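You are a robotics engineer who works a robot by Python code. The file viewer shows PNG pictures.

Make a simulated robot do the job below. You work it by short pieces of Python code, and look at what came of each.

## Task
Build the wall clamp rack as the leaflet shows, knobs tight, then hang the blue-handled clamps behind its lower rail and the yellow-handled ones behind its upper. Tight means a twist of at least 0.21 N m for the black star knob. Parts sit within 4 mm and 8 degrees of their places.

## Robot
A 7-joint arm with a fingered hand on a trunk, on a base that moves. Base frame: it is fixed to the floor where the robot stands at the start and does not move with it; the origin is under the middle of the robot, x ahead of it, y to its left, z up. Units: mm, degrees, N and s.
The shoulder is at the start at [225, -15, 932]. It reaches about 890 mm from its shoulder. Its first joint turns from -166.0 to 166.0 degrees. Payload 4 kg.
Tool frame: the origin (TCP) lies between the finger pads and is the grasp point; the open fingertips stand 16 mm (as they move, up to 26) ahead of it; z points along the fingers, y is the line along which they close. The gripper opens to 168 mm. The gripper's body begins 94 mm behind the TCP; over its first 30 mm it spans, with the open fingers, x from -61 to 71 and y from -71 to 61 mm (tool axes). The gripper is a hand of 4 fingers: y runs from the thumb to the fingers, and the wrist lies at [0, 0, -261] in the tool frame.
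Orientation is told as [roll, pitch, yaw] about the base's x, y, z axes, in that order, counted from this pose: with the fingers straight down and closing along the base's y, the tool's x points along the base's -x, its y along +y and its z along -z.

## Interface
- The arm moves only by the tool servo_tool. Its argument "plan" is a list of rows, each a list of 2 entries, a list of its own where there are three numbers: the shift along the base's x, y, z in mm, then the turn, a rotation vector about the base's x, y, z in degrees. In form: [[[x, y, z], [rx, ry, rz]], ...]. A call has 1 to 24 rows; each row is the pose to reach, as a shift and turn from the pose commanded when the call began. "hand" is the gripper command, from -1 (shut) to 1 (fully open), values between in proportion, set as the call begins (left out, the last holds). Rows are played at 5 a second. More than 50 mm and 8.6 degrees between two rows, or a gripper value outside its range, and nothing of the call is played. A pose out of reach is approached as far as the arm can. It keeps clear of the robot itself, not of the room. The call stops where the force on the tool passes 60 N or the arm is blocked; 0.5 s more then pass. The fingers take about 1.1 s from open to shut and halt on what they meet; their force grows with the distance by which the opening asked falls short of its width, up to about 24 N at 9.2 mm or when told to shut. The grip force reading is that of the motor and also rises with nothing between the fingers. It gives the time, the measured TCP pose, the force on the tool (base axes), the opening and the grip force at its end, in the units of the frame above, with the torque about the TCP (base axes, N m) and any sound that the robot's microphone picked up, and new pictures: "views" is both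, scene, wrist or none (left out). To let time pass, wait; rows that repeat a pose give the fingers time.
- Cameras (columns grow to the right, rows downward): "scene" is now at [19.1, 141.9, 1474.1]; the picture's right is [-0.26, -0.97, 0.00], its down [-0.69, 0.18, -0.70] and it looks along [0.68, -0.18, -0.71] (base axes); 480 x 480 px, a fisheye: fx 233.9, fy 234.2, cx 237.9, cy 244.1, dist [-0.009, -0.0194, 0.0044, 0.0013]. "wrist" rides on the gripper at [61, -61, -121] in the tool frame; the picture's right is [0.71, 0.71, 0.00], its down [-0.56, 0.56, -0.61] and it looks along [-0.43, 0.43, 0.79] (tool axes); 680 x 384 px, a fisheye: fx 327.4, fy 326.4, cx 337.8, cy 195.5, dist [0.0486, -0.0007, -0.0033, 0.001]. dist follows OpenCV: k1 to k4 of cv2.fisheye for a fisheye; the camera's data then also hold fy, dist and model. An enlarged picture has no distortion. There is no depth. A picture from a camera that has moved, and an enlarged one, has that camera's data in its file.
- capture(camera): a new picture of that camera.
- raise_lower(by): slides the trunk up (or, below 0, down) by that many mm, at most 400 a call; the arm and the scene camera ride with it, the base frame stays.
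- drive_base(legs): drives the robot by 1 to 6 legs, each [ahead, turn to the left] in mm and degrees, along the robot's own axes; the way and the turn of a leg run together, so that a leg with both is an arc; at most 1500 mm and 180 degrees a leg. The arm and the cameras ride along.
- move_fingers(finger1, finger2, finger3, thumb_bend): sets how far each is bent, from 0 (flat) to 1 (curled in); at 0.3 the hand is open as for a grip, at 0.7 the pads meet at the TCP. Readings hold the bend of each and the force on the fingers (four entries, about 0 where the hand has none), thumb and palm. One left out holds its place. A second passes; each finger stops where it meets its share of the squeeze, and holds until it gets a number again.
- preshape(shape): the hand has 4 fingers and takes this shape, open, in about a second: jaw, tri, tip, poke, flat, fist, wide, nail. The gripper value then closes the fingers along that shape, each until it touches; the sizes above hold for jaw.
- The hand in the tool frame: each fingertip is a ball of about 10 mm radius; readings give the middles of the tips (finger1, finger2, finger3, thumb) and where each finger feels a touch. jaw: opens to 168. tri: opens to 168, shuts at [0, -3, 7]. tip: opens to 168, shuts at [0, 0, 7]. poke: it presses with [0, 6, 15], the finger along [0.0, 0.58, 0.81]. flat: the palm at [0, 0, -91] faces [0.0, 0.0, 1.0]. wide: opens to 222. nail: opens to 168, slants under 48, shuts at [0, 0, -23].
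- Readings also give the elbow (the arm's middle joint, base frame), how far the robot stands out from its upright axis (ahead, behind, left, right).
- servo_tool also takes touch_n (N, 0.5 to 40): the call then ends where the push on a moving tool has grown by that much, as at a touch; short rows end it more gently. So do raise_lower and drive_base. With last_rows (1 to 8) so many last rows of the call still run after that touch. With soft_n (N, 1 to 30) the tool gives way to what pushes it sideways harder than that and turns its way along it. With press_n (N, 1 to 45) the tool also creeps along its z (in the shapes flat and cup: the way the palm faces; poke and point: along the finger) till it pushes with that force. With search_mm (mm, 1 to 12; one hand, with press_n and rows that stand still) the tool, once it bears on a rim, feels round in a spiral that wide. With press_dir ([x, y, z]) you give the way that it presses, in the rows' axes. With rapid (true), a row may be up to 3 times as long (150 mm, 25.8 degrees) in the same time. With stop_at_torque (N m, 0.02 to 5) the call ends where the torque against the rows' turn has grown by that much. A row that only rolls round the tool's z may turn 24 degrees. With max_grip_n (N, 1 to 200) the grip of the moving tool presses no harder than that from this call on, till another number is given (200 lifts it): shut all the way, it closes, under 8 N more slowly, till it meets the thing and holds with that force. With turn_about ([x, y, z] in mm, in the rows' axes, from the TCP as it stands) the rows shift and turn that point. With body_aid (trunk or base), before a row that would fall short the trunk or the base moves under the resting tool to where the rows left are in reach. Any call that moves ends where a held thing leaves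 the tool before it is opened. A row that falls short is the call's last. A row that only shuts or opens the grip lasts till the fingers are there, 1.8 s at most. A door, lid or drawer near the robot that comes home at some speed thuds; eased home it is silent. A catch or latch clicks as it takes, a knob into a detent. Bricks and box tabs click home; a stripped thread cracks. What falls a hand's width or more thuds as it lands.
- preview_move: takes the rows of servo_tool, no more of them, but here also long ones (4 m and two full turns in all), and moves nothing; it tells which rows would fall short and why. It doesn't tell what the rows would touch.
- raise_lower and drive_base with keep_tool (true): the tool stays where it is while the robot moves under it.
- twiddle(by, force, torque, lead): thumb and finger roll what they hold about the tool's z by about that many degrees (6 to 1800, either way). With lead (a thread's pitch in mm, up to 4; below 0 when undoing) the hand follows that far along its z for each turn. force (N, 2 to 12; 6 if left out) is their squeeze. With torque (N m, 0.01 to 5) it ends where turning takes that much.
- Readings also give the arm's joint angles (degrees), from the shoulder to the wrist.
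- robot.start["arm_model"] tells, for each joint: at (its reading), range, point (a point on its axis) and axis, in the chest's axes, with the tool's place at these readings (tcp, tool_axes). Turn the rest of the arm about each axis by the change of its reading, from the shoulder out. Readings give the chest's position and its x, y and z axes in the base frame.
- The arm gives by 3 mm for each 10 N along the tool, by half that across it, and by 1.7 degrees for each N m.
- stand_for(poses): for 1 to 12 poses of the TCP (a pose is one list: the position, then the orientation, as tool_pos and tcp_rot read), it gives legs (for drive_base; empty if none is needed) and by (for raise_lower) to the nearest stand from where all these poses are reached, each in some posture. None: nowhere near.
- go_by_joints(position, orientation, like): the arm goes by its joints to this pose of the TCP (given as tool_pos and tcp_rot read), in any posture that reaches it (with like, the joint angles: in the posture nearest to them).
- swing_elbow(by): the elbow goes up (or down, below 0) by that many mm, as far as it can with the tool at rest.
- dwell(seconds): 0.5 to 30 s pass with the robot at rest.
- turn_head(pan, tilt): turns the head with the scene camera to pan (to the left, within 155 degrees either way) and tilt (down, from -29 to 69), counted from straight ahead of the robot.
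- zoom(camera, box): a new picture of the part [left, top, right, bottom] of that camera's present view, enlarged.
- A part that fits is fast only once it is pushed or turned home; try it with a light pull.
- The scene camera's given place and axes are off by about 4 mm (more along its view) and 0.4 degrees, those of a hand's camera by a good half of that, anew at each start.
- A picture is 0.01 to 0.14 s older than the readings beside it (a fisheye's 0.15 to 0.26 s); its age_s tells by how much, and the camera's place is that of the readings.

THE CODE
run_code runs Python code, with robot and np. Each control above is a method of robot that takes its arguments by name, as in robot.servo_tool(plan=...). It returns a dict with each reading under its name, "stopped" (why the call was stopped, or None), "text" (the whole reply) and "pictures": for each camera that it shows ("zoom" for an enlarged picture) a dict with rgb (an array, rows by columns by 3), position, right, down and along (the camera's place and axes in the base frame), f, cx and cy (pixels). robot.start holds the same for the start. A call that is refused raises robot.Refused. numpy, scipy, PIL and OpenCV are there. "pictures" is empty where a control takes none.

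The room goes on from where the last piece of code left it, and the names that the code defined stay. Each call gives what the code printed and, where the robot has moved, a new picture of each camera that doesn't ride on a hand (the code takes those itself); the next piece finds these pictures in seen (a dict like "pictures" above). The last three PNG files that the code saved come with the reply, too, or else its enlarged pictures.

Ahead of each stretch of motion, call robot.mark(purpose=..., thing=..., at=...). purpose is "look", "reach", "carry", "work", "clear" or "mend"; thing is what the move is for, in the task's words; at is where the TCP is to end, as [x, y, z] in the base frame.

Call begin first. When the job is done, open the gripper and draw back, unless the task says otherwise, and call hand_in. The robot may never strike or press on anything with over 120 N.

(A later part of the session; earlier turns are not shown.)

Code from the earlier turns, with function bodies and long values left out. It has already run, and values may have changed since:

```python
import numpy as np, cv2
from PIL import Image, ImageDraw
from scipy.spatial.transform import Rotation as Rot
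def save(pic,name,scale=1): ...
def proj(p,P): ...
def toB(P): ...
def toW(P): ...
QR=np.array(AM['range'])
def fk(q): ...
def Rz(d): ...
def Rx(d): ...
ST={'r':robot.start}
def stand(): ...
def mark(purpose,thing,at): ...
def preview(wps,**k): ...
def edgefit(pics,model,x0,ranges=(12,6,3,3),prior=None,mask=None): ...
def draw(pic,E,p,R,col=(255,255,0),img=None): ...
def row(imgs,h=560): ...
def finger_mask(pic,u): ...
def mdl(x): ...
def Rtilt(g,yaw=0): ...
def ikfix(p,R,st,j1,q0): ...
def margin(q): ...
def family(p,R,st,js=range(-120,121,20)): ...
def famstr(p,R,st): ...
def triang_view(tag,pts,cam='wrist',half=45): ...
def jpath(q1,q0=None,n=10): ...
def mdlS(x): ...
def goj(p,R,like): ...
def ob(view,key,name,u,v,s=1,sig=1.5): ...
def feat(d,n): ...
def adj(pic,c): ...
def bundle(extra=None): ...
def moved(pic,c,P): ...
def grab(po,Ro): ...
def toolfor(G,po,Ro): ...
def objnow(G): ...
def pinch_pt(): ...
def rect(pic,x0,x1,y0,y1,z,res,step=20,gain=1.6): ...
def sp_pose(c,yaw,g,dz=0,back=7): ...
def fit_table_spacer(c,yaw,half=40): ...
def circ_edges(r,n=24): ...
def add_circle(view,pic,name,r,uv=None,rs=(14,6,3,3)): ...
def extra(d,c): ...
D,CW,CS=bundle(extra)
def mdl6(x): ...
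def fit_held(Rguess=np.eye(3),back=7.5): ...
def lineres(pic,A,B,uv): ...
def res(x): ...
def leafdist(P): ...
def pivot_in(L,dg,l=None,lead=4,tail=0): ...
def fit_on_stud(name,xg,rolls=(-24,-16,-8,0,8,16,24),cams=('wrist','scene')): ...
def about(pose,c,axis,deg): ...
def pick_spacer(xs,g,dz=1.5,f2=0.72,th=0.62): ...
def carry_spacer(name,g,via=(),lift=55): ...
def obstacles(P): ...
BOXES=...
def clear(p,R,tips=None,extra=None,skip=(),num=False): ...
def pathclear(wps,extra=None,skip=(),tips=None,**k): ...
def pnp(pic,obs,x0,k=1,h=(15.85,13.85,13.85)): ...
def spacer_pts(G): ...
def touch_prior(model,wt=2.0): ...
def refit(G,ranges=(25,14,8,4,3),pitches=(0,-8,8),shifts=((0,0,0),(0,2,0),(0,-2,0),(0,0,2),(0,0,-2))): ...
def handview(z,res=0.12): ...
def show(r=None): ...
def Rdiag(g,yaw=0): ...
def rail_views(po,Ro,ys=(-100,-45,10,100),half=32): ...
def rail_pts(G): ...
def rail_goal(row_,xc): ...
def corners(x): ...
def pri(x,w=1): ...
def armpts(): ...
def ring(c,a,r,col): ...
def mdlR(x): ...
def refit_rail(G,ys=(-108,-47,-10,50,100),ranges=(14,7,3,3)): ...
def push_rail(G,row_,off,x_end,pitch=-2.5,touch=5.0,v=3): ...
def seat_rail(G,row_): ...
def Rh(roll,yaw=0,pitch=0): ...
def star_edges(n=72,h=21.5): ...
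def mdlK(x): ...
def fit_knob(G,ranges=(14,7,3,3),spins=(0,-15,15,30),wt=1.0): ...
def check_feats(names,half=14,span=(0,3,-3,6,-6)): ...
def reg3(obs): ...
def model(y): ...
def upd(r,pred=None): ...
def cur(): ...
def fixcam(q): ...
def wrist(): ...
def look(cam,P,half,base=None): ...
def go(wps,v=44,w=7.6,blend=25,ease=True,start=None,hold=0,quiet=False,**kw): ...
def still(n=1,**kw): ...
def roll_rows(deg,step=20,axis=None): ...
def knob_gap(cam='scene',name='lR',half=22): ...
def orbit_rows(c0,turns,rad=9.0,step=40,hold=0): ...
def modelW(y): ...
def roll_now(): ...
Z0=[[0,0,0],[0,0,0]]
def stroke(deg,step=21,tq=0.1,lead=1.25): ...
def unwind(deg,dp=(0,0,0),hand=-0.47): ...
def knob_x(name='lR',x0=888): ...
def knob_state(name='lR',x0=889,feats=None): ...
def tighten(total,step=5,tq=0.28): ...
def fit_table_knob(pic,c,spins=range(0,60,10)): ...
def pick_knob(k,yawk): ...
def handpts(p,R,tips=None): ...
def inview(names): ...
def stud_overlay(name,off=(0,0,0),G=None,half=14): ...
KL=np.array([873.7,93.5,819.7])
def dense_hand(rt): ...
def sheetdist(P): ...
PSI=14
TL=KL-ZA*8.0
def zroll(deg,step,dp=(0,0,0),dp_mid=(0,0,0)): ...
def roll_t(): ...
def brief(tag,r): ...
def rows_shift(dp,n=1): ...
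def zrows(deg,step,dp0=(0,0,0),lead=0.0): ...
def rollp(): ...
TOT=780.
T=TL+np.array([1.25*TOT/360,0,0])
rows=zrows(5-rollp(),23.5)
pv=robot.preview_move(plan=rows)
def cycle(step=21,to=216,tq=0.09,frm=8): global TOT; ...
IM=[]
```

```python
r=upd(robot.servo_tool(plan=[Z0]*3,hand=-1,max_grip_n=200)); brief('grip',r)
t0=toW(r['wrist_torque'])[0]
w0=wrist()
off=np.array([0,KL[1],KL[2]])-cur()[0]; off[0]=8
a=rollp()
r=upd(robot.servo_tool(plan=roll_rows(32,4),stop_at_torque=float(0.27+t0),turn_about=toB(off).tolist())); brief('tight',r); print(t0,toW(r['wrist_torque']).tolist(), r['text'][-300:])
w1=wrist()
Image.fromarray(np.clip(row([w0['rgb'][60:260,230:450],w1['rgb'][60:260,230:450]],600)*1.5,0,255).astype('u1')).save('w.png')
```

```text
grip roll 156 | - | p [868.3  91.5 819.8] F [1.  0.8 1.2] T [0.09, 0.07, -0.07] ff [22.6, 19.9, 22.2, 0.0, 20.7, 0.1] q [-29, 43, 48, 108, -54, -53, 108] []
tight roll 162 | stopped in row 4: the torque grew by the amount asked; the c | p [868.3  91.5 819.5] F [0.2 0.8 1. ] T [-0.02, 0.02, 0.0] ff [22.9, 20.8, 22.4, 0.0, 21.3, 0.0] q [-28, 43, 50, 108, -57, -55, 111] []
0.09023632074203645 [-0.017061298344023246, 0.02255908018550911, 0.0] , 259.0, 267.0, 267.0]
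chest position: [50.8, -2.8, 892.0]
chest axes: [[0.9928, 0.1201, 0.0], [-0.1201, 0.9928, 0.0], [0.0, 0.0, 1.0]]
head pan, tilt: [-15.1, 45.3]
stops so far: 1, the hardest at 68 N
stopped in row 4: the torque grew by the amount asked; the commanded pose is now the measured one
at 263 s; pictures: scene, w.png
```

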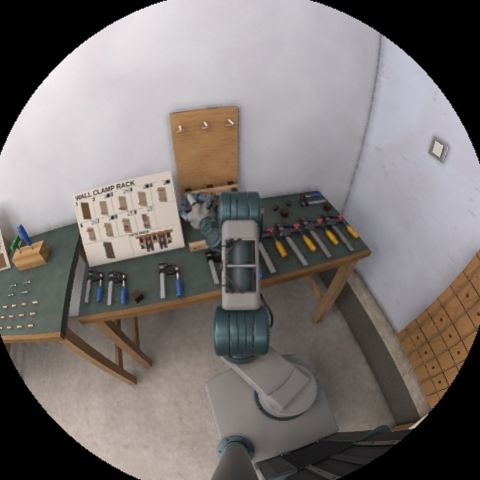

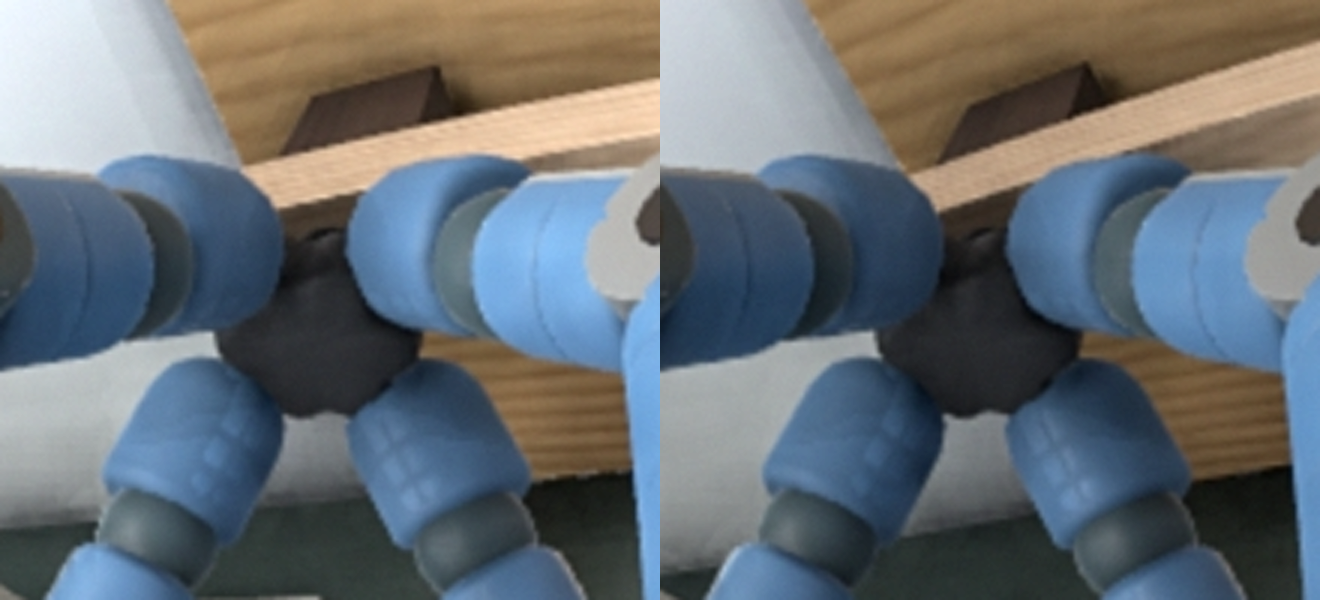

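```python
rr=roll_rows(4,2); rr+= [rr[-1]]*2
r=upd(robot.servo_tool(plan=rr,turn_about=toB(off).tolist())); brief('more',r); print(toW(r['wrist_torque']).tolist())
```

```text
more roll 165 | - | p [866.5  92.6 820.5] F [ 0.  -1.4 -0.2] T [-0.4, -0.02, -0.06] ff [24.5, 22.4, 24.6, 0.1, 22.3, 0.0] q [-28, 42, 51, 108, -58, -56, 113] []
[-0.39591980888554074, -0.015732289472194436, -0.06]
at 265 s; pictures: scene
```

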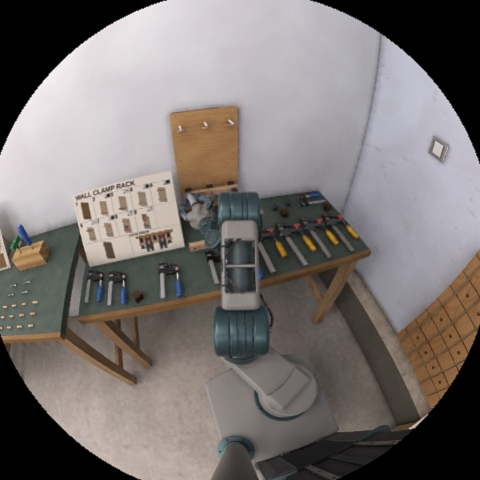

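```python
print(QR.tolist()); print(stand())
S1=np.array([533,354,-52.])
print('j1:',' '.join('%4d'%j for j in range(-120,121,20)))
for st in [(50,-11,-0.9,892),(50,-11,-0.9,1010),(50,-11,-0.9,1100),(120,-11,-0.9,1010),(180,-11,-0.9,1010),(180,-11,-0.9,1100)]:
    print(st)
    for g,yaw in [(35,-52),(28,-52),(35,128)]:
        print('   S1',g,yaw,famstr(*sp_pose(S1[:2],yaw,g),st))
    for g,x in [(35,850),(66,915)]:
        print('   uL',g,'   ',famstr(np.array([x,94,1122]),Rtilt(g),st))
```

```text
[[-164.0, 164.0], [-135.0, 135.0], [-84.0, 118.0], [2.0, 147.0], [-84.0, 84.0], [-115.0, 115.0], [-172.0, 172.0]]
(np.float64(49.933036003602076), np.float64(-9.755609435754314), -0.9000000000000004, np.float64(892.0))
j1: -120 -100  -80  -60  -40  -20    0   20   40   60   80  100  120
(50, -11, -0.9, 892)
   S1 35 -52    -   12   24   24   18    -    -    -    -    -    -    -    -
   S1 28 -52    -   25   34   36   33   19    -    -    -    -    -    -    -
   S1 35 128    -    -    -   13   10   14   22   23    -    -    -    -    -
   uL 35        -    -    -    -    -    -    -    -    -    -    -    -    -
   uL 66        -    -    -    -   21   43   38    -    -    -    -    -    -
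(50, -11, -0.9, 1010)
   S1 35 -52    -   31   37   38   37   26    -    -    -    -    -    -    -
   S1 28 -52    -   42   46   48   47   43    -    -    -    -    -    -    -
   S1 35 128    -    -    -   -4   -6   -1    8   20    -    -    -    -    -
   uL 35        -    -    -    -    -    -    -    -    -    -    -    -    -
   uL 66        -    -    -   46   68   67   66   59   30    -    -    -    -
(50, -11, -0.9, 1100)
   S1 35 -52    -   33   41   42   41   32    -    -    -    -    -    -    -
   S1 28 -52    -   41   50   51   51   46    -    -    -    -    -    -    -
   S1 35 128    -    -    -   -5   -4   -6    2   16    -    -    -    -    -
   uL 35        -    -    -    -   54   63   63   47    -    -    -    -    -
   uL 66        -    -    -   63   63   54   55   60   56    -    -    -    -
(120, -11, -0.9, 1010)
   S1 35 -52   29   38   41   43   42   34    -    -    -    -    -    -    -
   S1 28 -52   41   47   44   40   45   48   33    -    -    -    -    -    -
   S1 35 128    -   14   -5    0   -2   -5    4   14   25    -    -    -    -
   uL 35        -    -    -   28   49   51   51    -    -    -    -    -    -
   uL 66        -    -   47   67   53   46   48   54   49   31    -    -    -
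(180, -11, -0.9, 1010)
   S1 35 -52   36   42   39   39   46   38    -    -    -    -    -    -    -
   S1 28 -52   44   43   34   33   39   52   39    -    -    -    -    -    -
   S1 35 128   11   -4    3    4    0   -6    4   13   22   29    -    -    -
   uL 35        -    -    -   50   54   54   51   36    -    -    -    -    -
   uL 66        -   27   46   49   37   32   35   44   45   32    -    -    -
(180, -11, -0.9, 1100)
   S1 35 -52   40   45   47   46   51   45    -    -    -    -    -    -    -
   S1 28 -52   44   50   41   40   46   53   42    -    -    -    -    -    -
   S1 35 128    9    1    9   10    6   -3   -1    8   17   29    -    -    -
   uL 35        -   27   46   58   46   41   42   51   51   34    -    -    -
   uL 66       10   27   46   37   26   20   22   31   46   32   15    -    -
at 265 s; pictures: none, as the robot has not moved
```

```python
stN=(175,-12,-0.9,1030)
for nm,pose in [('S1',sp_pose(S1[:2],-52,35)),('uL35',(np.array([850,94,1122]),Rtilt(35))),('uL66',(np.array([915,94,1122]),Rtilt(66))),('S5',sp_pose((800,-310),0,35)),('S6',sp_pose((793,-550),-62,35))]:
    print(nm)
    for q in family(*pose,stN,js=range(-80,61,20)):
        if q is not None: print('   ',q.round(0).tolist(),int(margin(q)))
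print(ST['r']['joint angles'])
```

```text
S1
    [-80.0, 9.0, 51.0, 105.0, 38.0, 38.0, 12.0] 41
    [-60.0, -20.0, 50.0, 106.0, 36.0, 43.0, 21.0] 41
    [-40.0, -47.0, 53.0, 98.0, 37.0, 50.0, 24.0] 47
    [-20.0, -72.0, 61.0, 81.0, 43.0, 60.0, 19.0] 40
uL35
    [-80.0, 89.0, 32.0, 44.0, -16.0, 68.0, -84.0] 42
    [-60.0, 66.0, 14.0, 71.0, -8.0, 60.0, -89.0] 55
    [-40.0, 39.0, 3.0, 85.0, 1.0, 57.0, -90.0] 58
    [-20.0, 6.0, -2.0, 90.0, 13.0, 56.0, -90.0] 56
    [0.0, -27.0, 1.0, 87.0, 27.0, 56.0, -91.0] 56
    [20.0, -57.0, 10.0, 76.0, 40.0, 58.0, -94.0] 44
uL66
    [-80.0, 88.0, 21.0, 83.0, -9.0, 10.0, -92.0] 46
    [-60.0, 66.0, 9.0, 100.0, -6.0, 6.0, -92.0] 47
    [-40.0, 39.0, -1.0, 111.0, 1.0, 4.0, -90.0] 35
    [-20.0, 5.0, -6.0, 116.0, 13.0, 4.0, -85.0] 30
    [0.0, -29.0, -3.0, 114.0, 25.0, 5.0, -80.0] 32
    [20.0, -58.0, 5.0, 105.0, 34.0, 8.0, -78.0] 42
    [40.0, -82.0, 17.0, 90.0, 38.0, 11.0, -79.0] 46
    [60.0, -102.0, 31.0, 69.0, 39.0, 17.0, -84.0] 33
S5
    [-40.0, 100.0, 68.0, 64.0, -33.0, 25.0, -130.0] 35
    [-20.0, 79.0, 57.0, 88.0, -31.0, 14.0, -137.0] 34
    [0.0, 56.0, 50.0, 104.0, -29.0, 4.0, -139.0] 32
    [20.0, 28.0, 46.0, 114.0, -26.0, -4.0, -136.0] 32
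    [40.0, -2.0, 45.0, 117.0, -21.0, -9.0, -127.0] 30
    [60.0, -32.0, 46.0, 111.0, -16.0, -9.0, -117.0] 35
S6
    [0.0, 49.0, 69.0, 60.0, 7.0, 16.0, -82.0] 48
    [20.0, 23.0, 62.0, 76.0, 10.0, 9.0, -77.0] 56
    [40.0, -5.0, 60.0, 80.0, 15.0, 8.0, -70.0] 58
    [60.0, -32.0, 63.0, 73.0, 19.0, 13.0, -66.0] 54
[-28.3, 42.4, 50.9, 107.5, -58.4, -56.5, 112.9]
at 265 s; pictures: none, as the robot has not moved
```

```python
BOXES['knL']=((872,77,804),(893,110,836))
p,R=cur(); Rr=Rz(0)@Rx(-4)@R
P1=p+[-70,-20,6]
mark('clear','black star knob (lower left)',P1)
wps=[(p+[-1,0,0],Rr),(p+[-22,-5,0],Rh(158,14)),(P1,Rh(150,14))]
r=upd(robot.servo_tool(plan=[[[0,0,0],toB([-4,0,0]).tolist()]],hand=-0.5))
r=go([(p+[-22,-5,0],Rh(158,14)),(P1,Rh(150,14))],v=30,blend=8)
w=wrist(); save(w,'w.png',2)
```

```text
t 267.0 stop: - | W [796.7  71.8 826.7] z [ 0.971  0.239 -0.003] x [ 0.208 -0.84   0.502] | F [ 0.5 -0.2  0.5] T [ 0.03 -0.01  0.01]
   w 42.1 bend [0.6, 0.6, 0.6, 0.6] ff [0.1, 0.0, 0.1, 0.0, 0.1, 0.0] q [-33, 60, 47, 123, -79, -48, 75]
   tips [[30.8, 0.1, 6.8], [-0.9, 30.2, 7.0], [-29.8, -0.7, 7.3], [-0.5, -30.2, 7.0]] touch None
   err [ 0.2 -0.8  0.2] deg [-0.1  0.1 -0.2]
at 267 s; pictures: scene, w.png
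```

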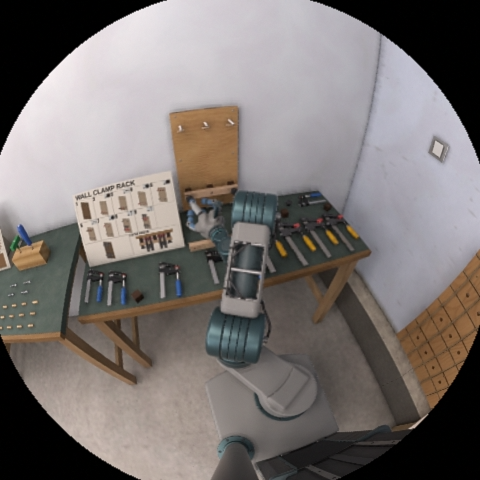

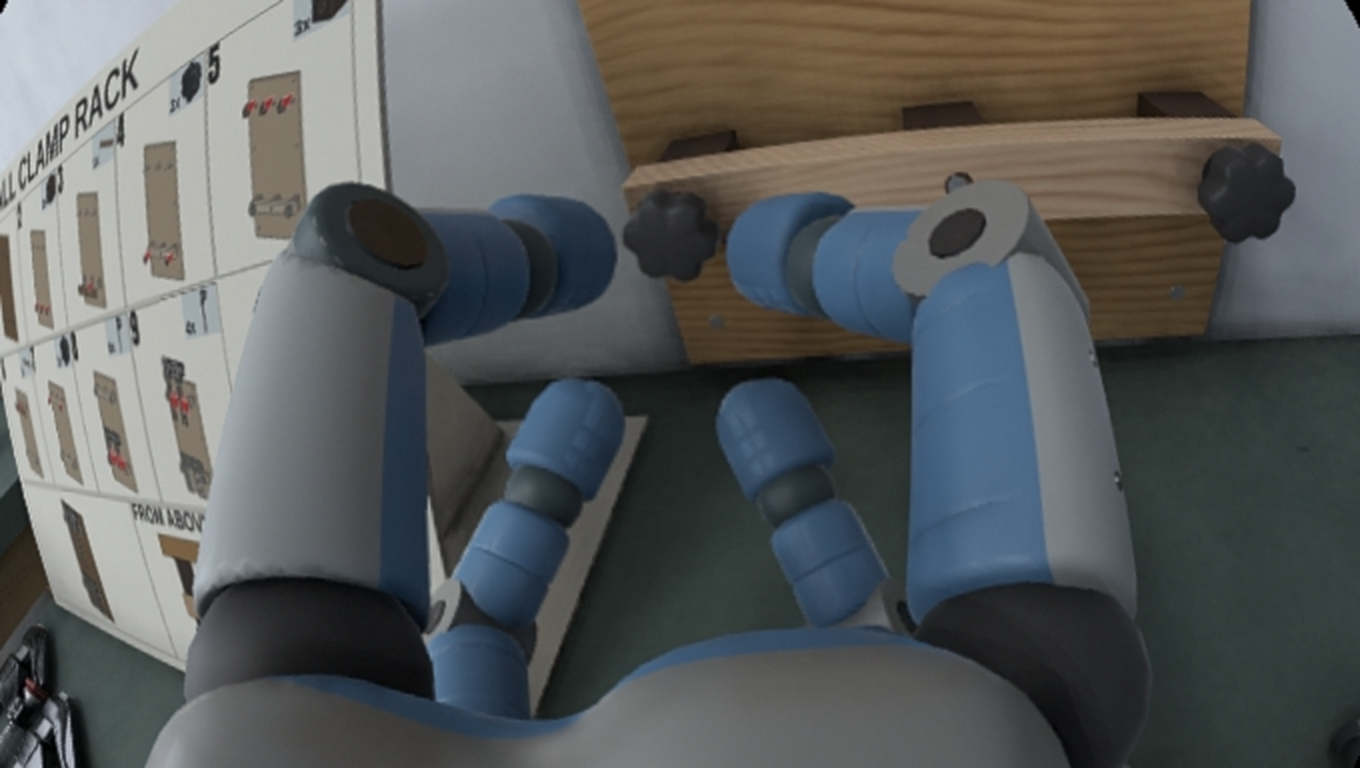

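```python
Tg,Rs=sp_pose(S1[:2],S1[2],35,1.5)
A1=Tg-60*Rs[:,2]+[0,0,15]
mark('reach','spacer',Tg)
r=upd(robot.raise_lower(by=135)); show()
wps=[(A1+[-125,0,0],Rs)]
print(np.degrees(Rot.from_matrix(Rs@cur()[1].T).magnitude()))
pathclear(wps); preview(wps)
z=adj(look('scene',(533,354,715),120),CS); save(z,'s.png',1)
Image.fromarray(rect(z,470,600,280,440,729,0.25,step=10)).save('t.png')
```

```text
t 269.3 stop: - | W [796.6  71.3 960.7] z [ 0.971  0.241 -0.002] x [ 0.21 -0.84  0.5 ] | F [ 0.5  0.8 -1. ] T [0.   0.   0.02]
   w 42.1 bend [0.6, 0.6, 0.6, 0.6] ff [0.0, 0.1, 0.0, 0.0, 0.1, 0.0] q [-34, 60, 48, 122, -79, -48, 75]
   tips [[30.8, 0.1, 6.8], [-0.9, 30.2, 7.0], [-29.8, -0.7, 7.3], [-0.5, -30.2, 7.0]] touch None
162.25418426823214
clear: table 54@1.0 leaf 66@0.0 knL 109@0.0 railA 121@0.2 railL 122@0.0
23 rows; would fall short: row 8, 9, 10, 11, 12, 13, 14, 15, 16, 17, 18, 19, 20, 21, 22, 23 (row 8: joint 5, 6 at its end (1 is at the shoulder); short by 10.0 mm and 3.0 degrees; another posture of the arm reaches the last pose; with body_aid the robot looks for a place from which the rows are in reach)
fingertips at the last pose, as now bent (base frame): [[306.0, 455.0, 766.0], [345.0, 459.0, 784.0], [342.0, 420.0, 801.0], [303.0, 416.0, 784.0]]
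at 269 s; pictures: scene, s.png, t.png
```

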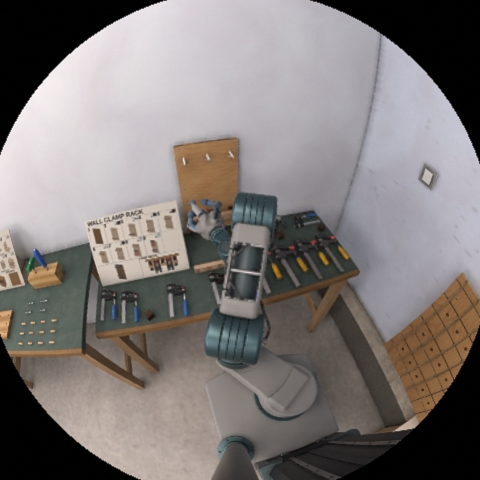

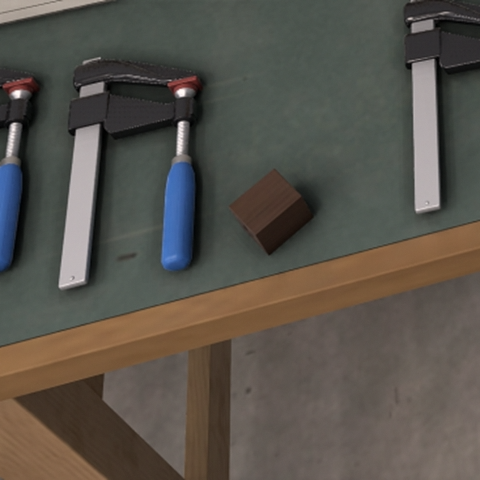

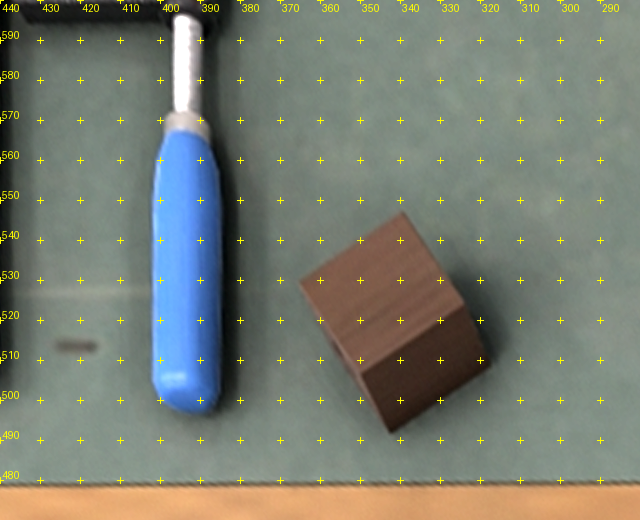

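```python
S1=np.array([529,348,-54.])
Tg,Rs=sp_pose(S1[:2],S1[2],35,1.5)
A1=Tg-60*Rs[:,2]+[0,0,15]
st=stand(); print(st)
q1=ikfix(A1+[-125,0,0],Rs,st,-45,[-45,-40,53,98,37,50,24]); print(q1)
jpath(q1)
def jclear(q1,n=30,skip=(),extra=None,tips=None):
    st=stand(); q0=np.array(ST['r']['joint angles']); best={}
    for t in np.linspace(0,1,n+1):
        p,R,P,A=fk(q0+(q1-q0)*t); p=Rz(st[2])@p+[st[0],st[1],st[3]]; R=Rz(st[2])@R
        for n_,v in clear(p,R,tips=tips,extra=extra,skip=skip,num=True).items():
            if n_ not in best or v<best[n_][0]: best[n_]=(v,t)
    print('jclear:',' '.join('%s %.0f@%.1f'%(n,*v) for n,v in sorted(best.items(),key=lambda a:a[1][0])[:5]))
jclear(q1)
```

```text
(np.float64(50.48610831773392), np.float64(-10.135229002348096), -0.9000000000000004, np.float64(1028.9))
[-45.  -44.9  45.1  96.6  43.8  60.1  18.6]
0.0 [796.  73. 960.] [ 0.97  0.24 -0.  ] wrist [543.  10. 961.]
0.1 [777. 203. 905.] [ 0.83  0.53 -0.18] wrist [561.  65. 951.]
0.2 [730. 302. 843.] [ 0.61  0.69 -0.39] wrist [570. 123. 943.]
0.3 [670. 365. 783.] [ 0.39  0.7  -0.6 ] wrist [569. 181. 939.]
0.4 [612. 395. 734.] [ 0.2   0.6  -0.78] wrist [560. 240. 937.]
0.5 [564. 403. 702.] [ 0.09  0.4  -0.91] wrist [540. 298. 939.]
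0.6 [528. 400. 689.] [ 0.07  0.18 -0.98] wrist [511. 354. 945.]
0.7 [497. 395. 696.] [ 0.1  -0.04 -0.99] wrist [470. 405. 955.]
0.8 [466. 391. 718.] [ 0.18 -0.22 -0.96] wrist [419. 450. 968.]
0.9 [427. 390. 751.] [ 0.27 -0.36 -0.89] wrist [358. 485. 984.]
1.0 [376. 386. 789.] [ 0.34 -0.46 -0.82] wrist [ 288.  507. 1002.]
jclear: table -35@0.6 leaf 23@0.1 knL 93@0.1 railL 107@0.1 lL 109@0.0
at 269 s; pictures: none, as the robot has not moved
```

```python
def jwps(p1,q1,n=6,bump=(0,0,0),q0=None,p0=None,R1=None):
    st=stand(); q0=np.array(ST['r']['joint angles'] if q0 is None else q0); p0=cur()[0] if p0 is None else p0; w=[]
    for t in np.linspace(0,1,n+1)[1:]:
        R=Rz(st[2])@fk(q0+(q1-q0)*t)[1]
        w.append((p0+(np.array(p1)-p0)*t+np.array(bump)*4*t*(1-t),R))
    if R1 is not None: w[-1]=(w[-1][0],R1)
    return w
wps=jwps(A1+[-125,0,0],q1,bump=(40,50,-10),R1=Rs)
pathclear(wps); preview(wps)
```

```text
clear: table 54@1.0 leaf 58@0.2 knL 108@0.0 railL 121@0.0 lL 123@0.1
28 rows; would fall short: row 13 (row 13: the arm would meet the robot's body; short by 45.0 mm and 217.0 degrees; another posture of the arm reaches the last pose; with body_aid the robot looks for a place from which the rows are in reach)
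fingertips at the last pose, as now bent (base frame): [[305.0, 450.0, 766.0], [344.0, 452.0, 784.0], [339.0, 414.0, 801.0], [301.0, 411.0, 784.0]]
at 269 s; pictures: scene
```

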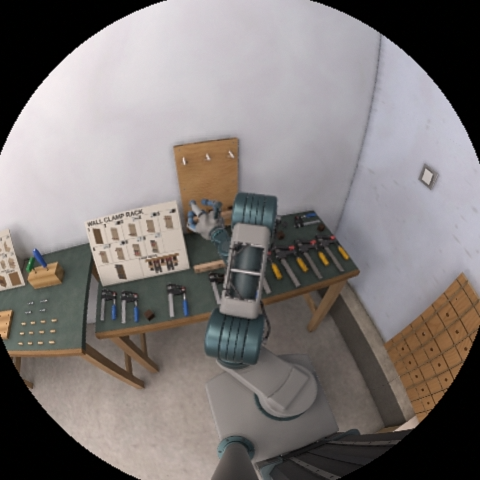

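```python
r=go(wps,hand=-0.64)
print(stand())
```

```text
t 275.8 stop: - | W [376.  386.6 789.3] z [ 0.342 -0.464 -0.817] x [-0.48   0.661 -0.576] | F [ 0.6 -0.5  0.3] T [0.01 0.01 0.02]
   w 30.5 bend [0.63, 0.63, 0.63, 0.62] ff [0.0, 0.1, 0.1, 0.0, 0.1, 0.0] q [-80, 4, 41, 104, 44, 50, 8]
   tips [[24.1, 0.3, 6.5], [0.0, 24.5, 6.7], [-25.0, 0.1, 7.4], [0.3, -25.5, 5.8]] touch None
   err [-0.2  0.4  0.5] deg [-0.1 -0.2  0.1]
(np.float64(51.64439100031464), np.float64(-9.791163271369802), -0.9000000000000004, np.float64(1027.9))
at 276 s; pictures: scene
```

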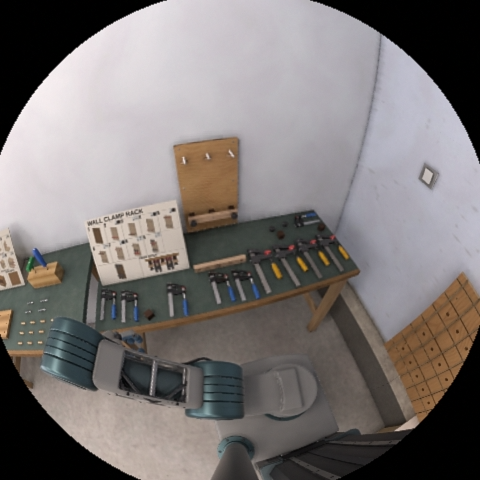

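```python
r=upd(robot.move_fingers(finger1=1.0,finger2=0.565,finger3=0.555,thumb_bend=0.565))
r=upd(robot.drive_base(legs=[[125,0]])); show(); print(stand())
xs,im=fit_table_spacer(S1[:2],S1[2]); 
Image.fromarray(row([im,np.clip(wrist()['rgb']*1.3,0,255).astype('u1')],560)).save('w.png')
```

```text
t 278.9 stop: - | W [500.2 384.9 788.4] z [ 0.341 -0.465 -0.817] x [-0.481  0.66  -0.576] | F [ 1.  -0.2 -0.2] T [0.05 0.   0.01]
   w 58.4 bend [0.99, 0.56, 0.55, 0.56] ff [0.0, 0.0, 0.0, 0.0, 0.0, 0.0] q [-80, 4, 41, 104, 44, 50, 9]
   tips [[-24.4, 1.0, -51.2], [-0.4, 39.4, 6.8], [-40.4, -0.4, 7.2], [-0.6, -38.8, 7.2]] touch None
(np.float64(174.29513399488303), np.float64(-12.070470815414955), -1.0, np.float64(1026.9))
spacer (array([529.4, 346. , -56.4, 714.6]), 0.479145426496553, 123)
at 279 s; pictures: scene, w.png
```

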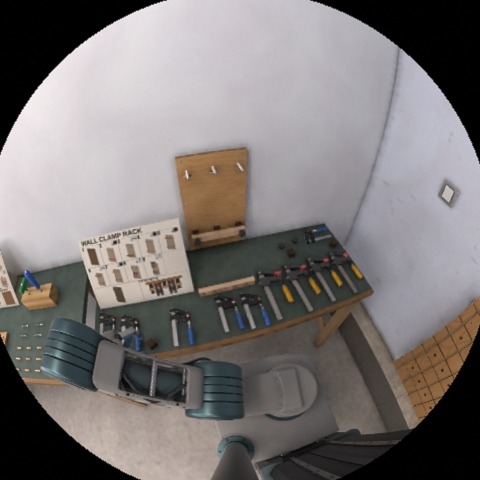

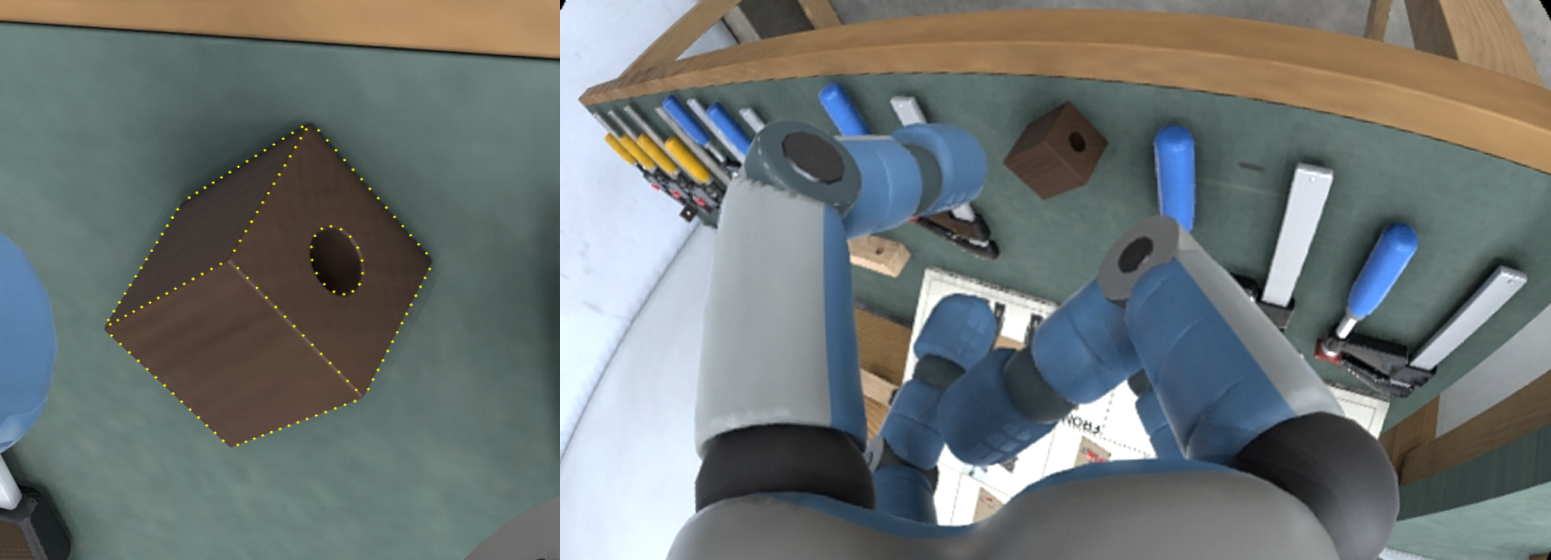

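```python
PIC={}
PIC['B12_w']=wrist()
Tg,Rs=sp_pose(xs[:2],xs[2],35,1.5)
BOXES['B2h']=((497,385,701),(575,405,719))
pathclear([(Tg,Rs)]); del BOXES['B2h']
r=pick_spacer(xs,35)
r=still(2); print(r['finger forces'])
G,im=fit_held(Rz(xs[2])); print(G)
Image.fromarray(im).save('w.png')
```

```text
clear: B2h -1@0.9 table 7@0.9 leaf 151@0.9 railA 237@0.9 board 384@0.9
at [-0.4 -0.1 -0.9] [ 0.6  0.3 -0.2]
t 281.4 stop: - | W [521.9 356.3 723.2] z [ 0.32  -0.471 -0.822] x [-0.457  0.683 -0.569] | F [ 0.   0.3 -0.1] T [-0.01  0.   -0.03]
   w 53.6 bend [1.0, 0.65, 0.55, 0.62] ff [0.0, 1.0, 0.0, 0.1, 1.0, 0.0] q [-78, 7, 49, 106, 37, 41, 16]
   tips [[-22.6, 0.2, -52.2], [-0.1, 19.1, 8.3], [-40.4, -0.4, 7.2], [-0.2, -25.8, 6.8]] touch [None, [0.1, 9.2, 8.9], None, [-0.4, -18.0, 5.6]]
    {'mean force': [0.05, 0.4, 0.0]}
[0.0, 5.5, 0.1, 0.0, 5.7, 0.0]
held (array([524.5, 341.7, 713.6,   1.6,  -1.6, -51.1]), 0.3324525918713521, 96) rel pinch [ 5.2 -7.8 -3.5]
(array([-5.7, -6. , 15.7]), array([[-0.8,  0.1, -0.6],
       [ 0.1,  1. , -0. ],
       [ 0.6, -0.1, -0.8]]))
at 282 s; pictures: scene, w.png
```

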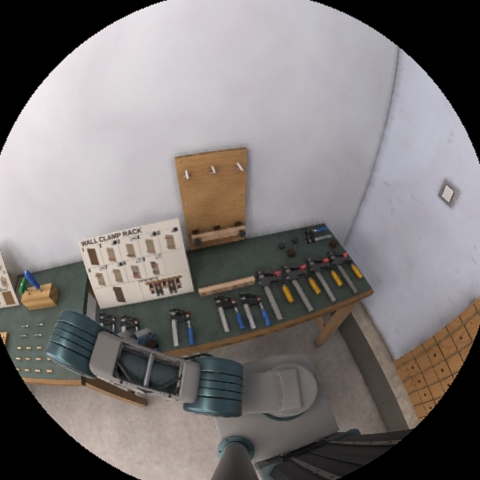

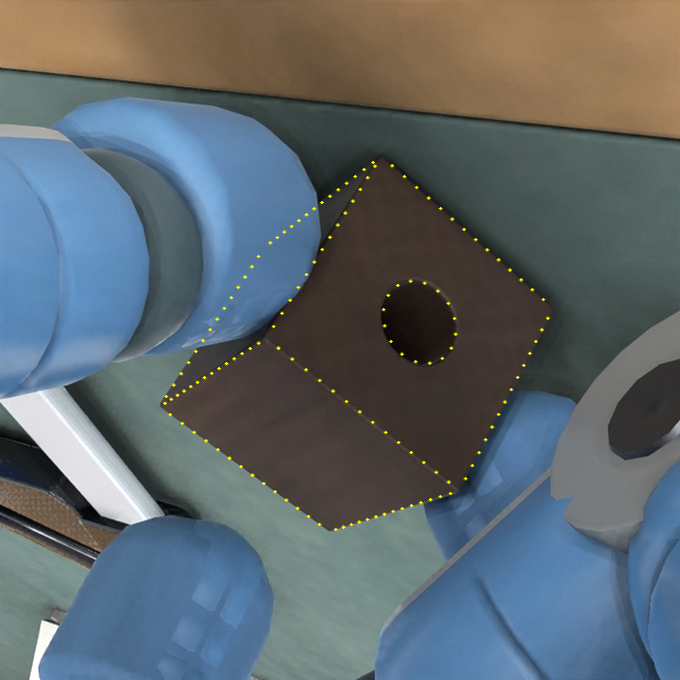

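```python
OFF=np.array([0,-0.4,-1.5]); I3=Rz(D['dyaw'])
def pre_pose(name,gap,G): 
    t=feat(D,name)+OFF; return toolfor(G,t-I3@[16+gap,0,0],I3)
p,R=cur(); Pp=pre_pose('uL',32,G)
wps=[(p+[-3,5,45],R),(Pp[0]+[-60,10,-5],Pp[1]),Pp]
b=pathclear(wps,extra=spacer_pts(G)); pv=preview(wps)
if 'every row' in pv['text'] and min(v[0] for k,v in b.items() if k!='table')>8:
    mark('carry','spacer',Pp[0]); r=go(wps,v=42,hold=2)
    G,im,ch=refit(G); w=wrist()
    Image.fromarray(row([im,np.clip(w['rgb']*1.3,0,255).astype('u1')],560)).save('w.png'); inview(['uL','uM','uR','scTL','scTR','scML','scMR'])
```

```text
clear: table 6@0.0 uL 20@1.0 board 77@1.0 uM 89@1.0 leaf 127@0.9
15 rows; every row is in reach
fingertips at the last pose, as now bent (base frame): [[788.0, 214.0, 1182.0], [802.0, 228.0, 1119.0], [836.0, 215.0, 1144.0], [804.0, 186.0, 1122.0]]
t 285.9 stop: - | W [ 819.7  100.8 1125.9] z [ 0.559 -0.077 -0.825] x [-0.825  0.049 -0.564] | F [0.4 0.1 0.6] T [ 0.05 -0.01  0.02]
   w 53.6 bend [1.0, 0.66, 0.55, 0.62] ff [0.0, 5.6, 0.0, 0.0, 5.6, 0.1] q [-28, 8, -3, 90, 29, 58, -96]
   tips [[-22.6, 0.2, -52.2], [0.5, 16.0, 8.7], [-40.4, -0.4, 7.2], [-0.5, -26.3, 7.3]] touch [None, [0.2, 9.9, 9.7], None, [0.6, -18.9, 5.4]]
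    {'mean force': [-0.03, 0.21, 0.11]}
   err [-0.2 -0.1  1.7] deg [-0.1 -0.1  0. ]
refit [ 832.1   94.3 1116.6   -2.6    1.4   -2.3] change [-0.5  0.9  0.2 -2.5  1.5 -2.6] 0.21 98
uL [284. 182.]; uM [158.  96.]; scTL [243. 252.]; scTR [19. 82.]; scML [345.  91.];
at 286 s; pictures: scene, w.png
```

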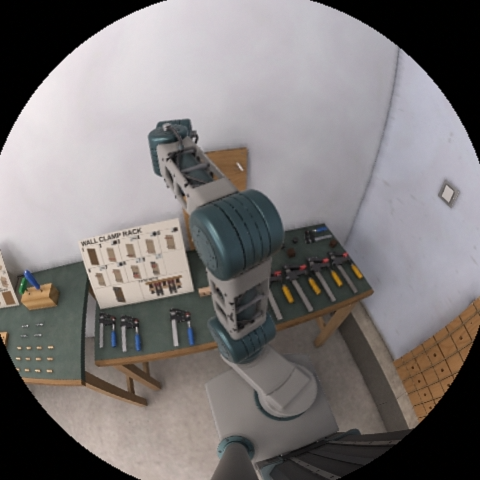

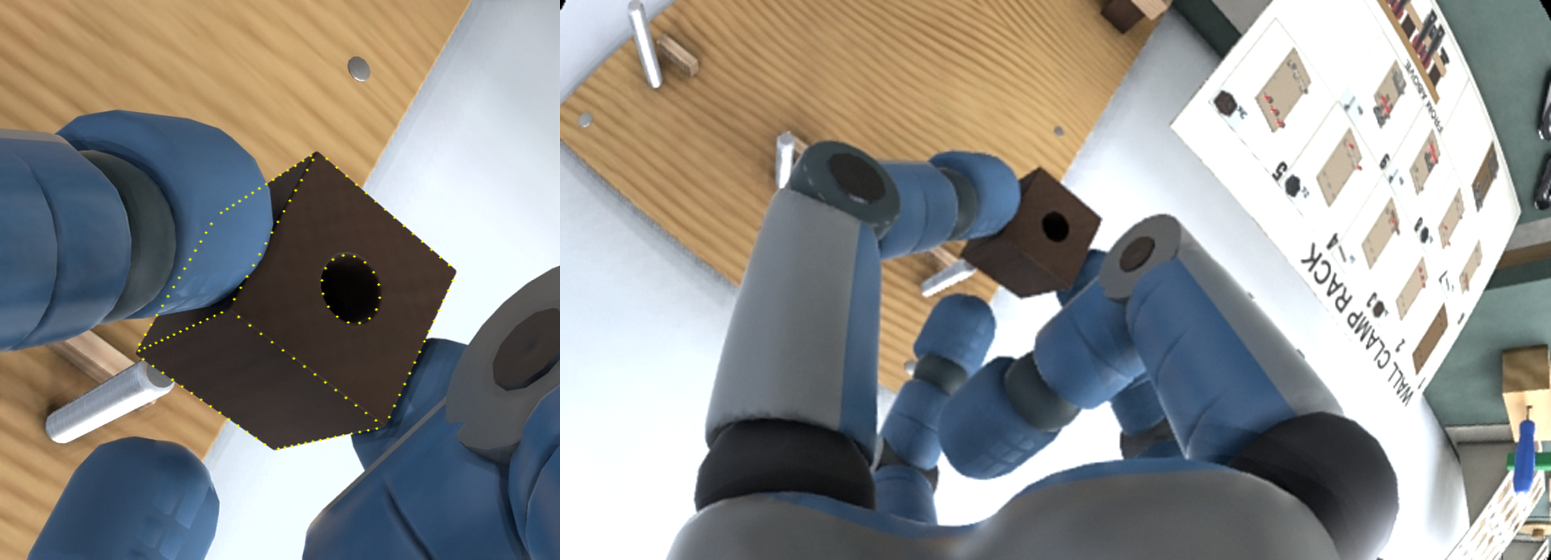

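```python
o,ims=check_feats(['scML','scTR'])
def stud_full(name,off=(0,0,0),half=40,rad=4):
    t=feat(D,name)+off; b=feat(D,name+'b')+off
    z=adj(look('wrist',(t+b)/2,half),CW); im=np.clip(z['rgb']*1.2,0,255).astype('u1')
    for P,rr in ((t,3),(t+[1,0,0],rad),(b,rad)):
        for a in np.linspace(0,6.28,24):
            u=proj(z,toB(P+[0,rr*np.cos(a),rr*np.sin(a)])); cv2.circle(im,(int(u[0]),int(u[1])),2,(255,0,0),-1)
    return im,z
ii=[stud_full(n,half=h)[0] for n,h in (('uL',25),('uR',28))]
Image.fromarray(row(ii+ims,480)).save('w.png')
print(feat(D,'uL'),feat(D,'uR'))
```

```text
scML off [-2.1  1.1] r 3.93 0.29 24
scTR off [-1.4  0.8] r 3.93 0.39 25
[ 880.8   94.  1116.2] [ 881.6  -96.1 1116.2]
at 286 s; pictures: w.png
```

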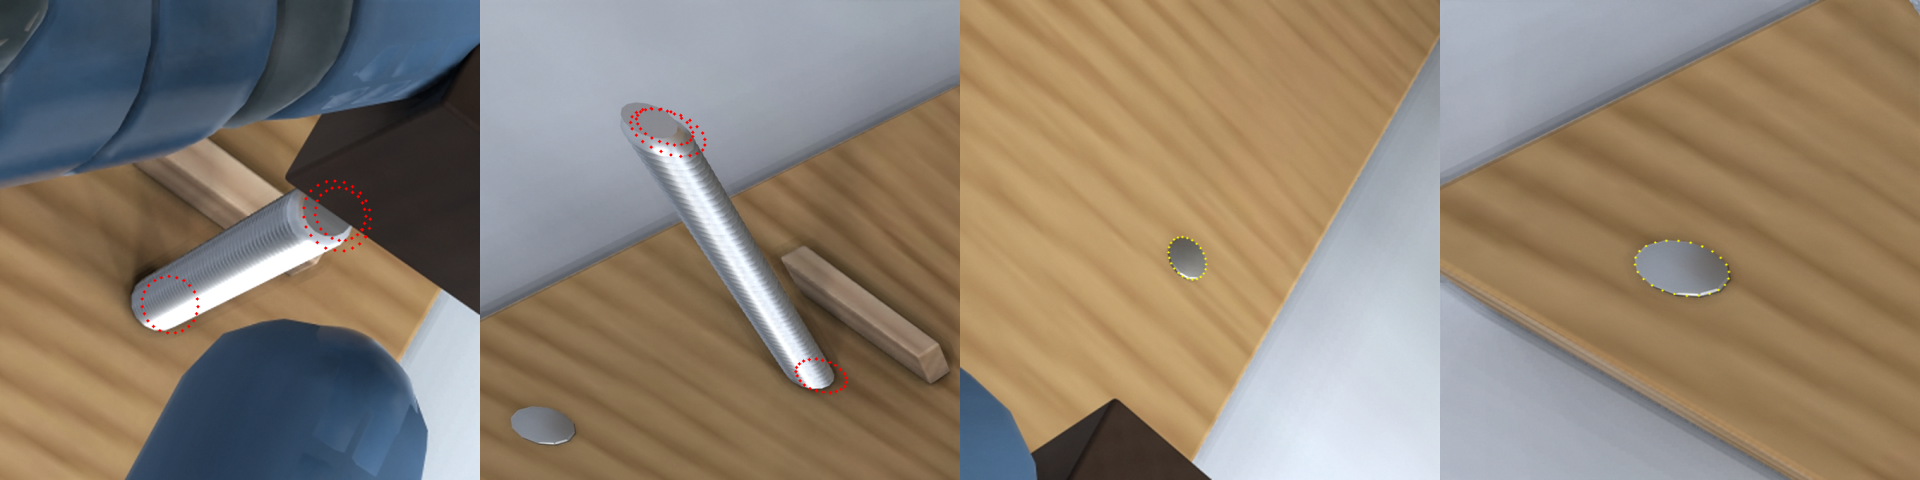

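```python
obs=list(ST['fobs'])
zL=stud_full('uL',half=25)[1]; zR=stud_full('uR',half=28)[1]
sc=zL['rgb'].shape[0]/480; print(zL['rgb'].shape,zR['rgb'].shape)
obs+=[(zL,'uL',np.array([324,213])*sc),(zL,'uLb',np.array([160,303])*sc),(zR,'uR',np.array([648-480,120])*sc),(zR,'uRb',np.array([810-480,373])*sc)]
OFF=reg3(obs); print(OFF)
ii=[stud_full(n,OFF,half=h)[0] for n,h in (('uL',25),('uM',28),('uR',28))]
Image.fromarray(row(ii,560)).save('w.png')
print(objnow(G)[0]-feat(D,'uL')-OFF)
```

```text
(680, 680, 3) (680, 680, 3)
offset [ 0.1 -1.6  0.8] res 0.6
[ 0.1 -1.6  0.8]
[-48.8   1.8  -0.4]
at 286 s; pictures: w.png
```

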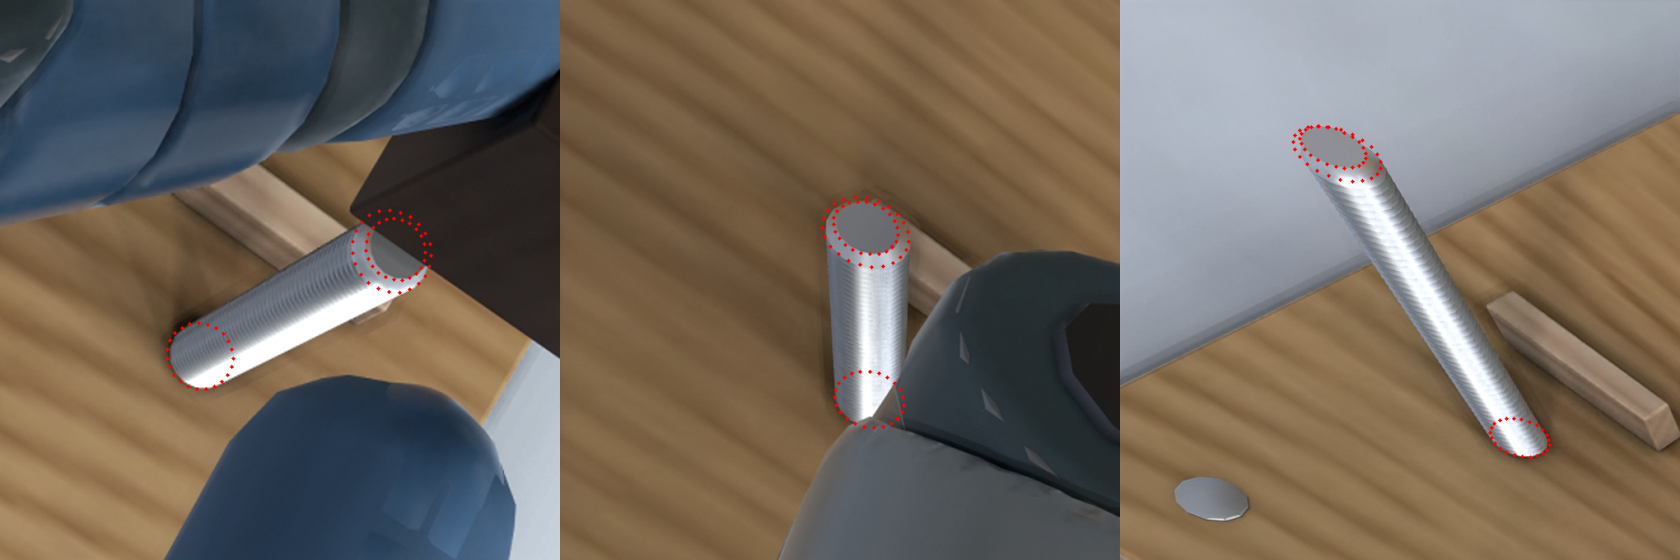

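```python
def insert_spacer(name,G,depth=17):
    Pa=pre_pose(name,5,G); Pb=pre_pose(name,-depth,G)
    home=toolfor(G,feat(D,name+'b')+OFF-I3@[16,0,0],I3)
    mark('carry','spacer',home[0])
    r=go([Pa],v=14,w=3,quiet=True,ease=False); print('lined',objnow(G)[0]-feat(D,name)-OFF)
    r=go([Pb],v=5,ease=False,quiet=True,touch_n=3); show(); print('depth',objnow(G)[0]-feat(D,name)-OFF+[16,0,0])
    return r
r=insert_spacer('uL',G)
G2,im,ch=refit(G); Image.fromarray(im).save('w.png'); print(objnow(G2)[0]-feat(D,'uL')-OFF)
```

```text
lined [-21.2   1.    0.5]
t 288.1 stop: - | W [ 868.8   97.8 1126.3] z [ 0.583 -0.02  -0.812] x [-0.811  0.035 -0.584] | F [ 0.5  0.6 -0.4] T [-0.02  0.02  0.02]
   w 53.6 bend [1.0, 0.66, 0.55, 0.62] ff [0.0, 5.7, 0.1, 0.0, 5.5, 0.0] q [-21, 6, 3, 84, 17, 57, -91]
   tips [[-22.6, 0.2, -52.2], [0.5, 16.0, 8.7], [-40.4, -0.4, 7.2], [-0.5, -26.3, 7.3]] touch [None, [-0.3, 9.8, 9.3], None, [-0.2, -19.4, 5.3]]
depth [16.8 -0.2 -0. ]
refit [ 881.2   93.  1116.9   -0.3   -0.     0.7] change [-0.5  0.9 -0.1  0.1  0.2  0.5] 0.09 95
[ 0.3  0.6 -0.1]
at 288 s; pictures: scene, w.png
```

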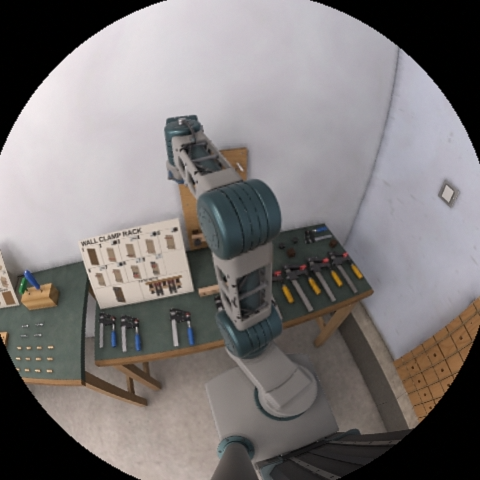

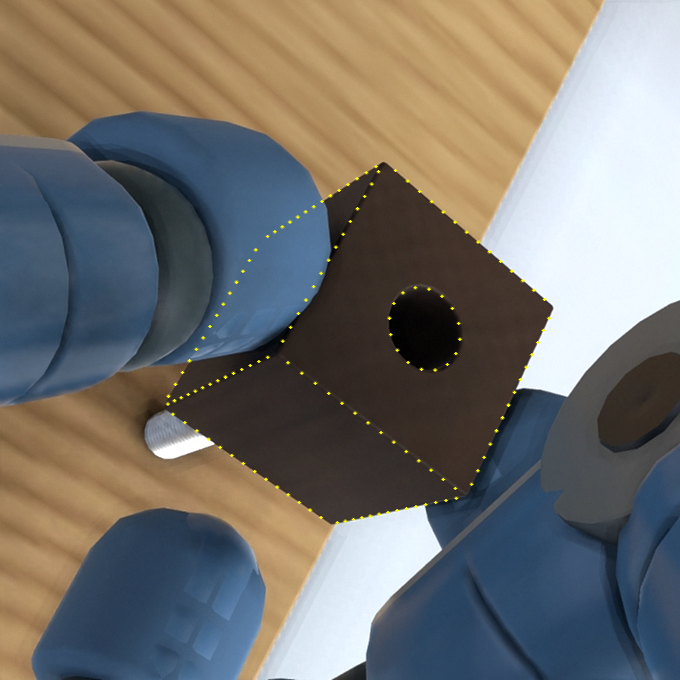

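```python
G=G2
def push_home(name,G,dg=30,left=11):
    rem=(feat(D,name+'b')+OFF)[0]-16-objnow(G)[0][0]
    t=ST['r']['touch']; l=(np.array(t[1])+np.array(t[3]))/2
    wps=pivot_in(rem-left,dg,l=l,lead=3)
    pathclear(wps,skip=(name,))
    po,Ro=objnow(G)
    r=go(wps,v=8,w=4.5,blend=3,ease=False,quiet=True,hold=1); show()
    Gg=grab(po+I3@[rem-left,0,0],Ro)
    G2,im,ch=refit(Gg,pitches=(0,)); print('rel',objnow(G2)[0]-feat(D,name+'b')-OFF+[16,0,0])
    return G2,im
G2,im=push_home('uL',G); Image.fromarray(im).save('w.png')
```

```text
clear: board 9@0.9 uM 38@0.9 uR 123@0.9 leaf 134@0.9 knL 265@0.9
t 289.9 stop: - | W [ 901.9   97.7 1123.1] z [ 0.911 -0.022 -0.411] x [-0.411  0.018 -0.911] | F [ 0.   1.  -1.2] T [-0.05  0.01  0.  ]
   w 51.5 bend [1.0, 0.68, 0.55, 0.63] ff [0.0, 3.6, 0.0, 0.0, 3.0, 0.0] q [-22, 6, -7, 117, 16, 5, -84]
   tips [[-22.6, 0.2, -52.2], [-0.4, 13.5, 8.0], [-40.4, -0.4, 7.2], [0.2, -22.3, 6.2]] touch [None, [-0.9, 9.3, 8.2], None, [-0.8, -19.4, 5.5]]
refit [ 914.7   92.1 1116.6    0.6   -1.6   -0.6] change [-1.9 -1.1 -0.3  0.9 -1.6 -1.3] 0.27 62
rel [-12.9  -0.6  -0.4]
at 290 s; pictures: scene, w.png
```

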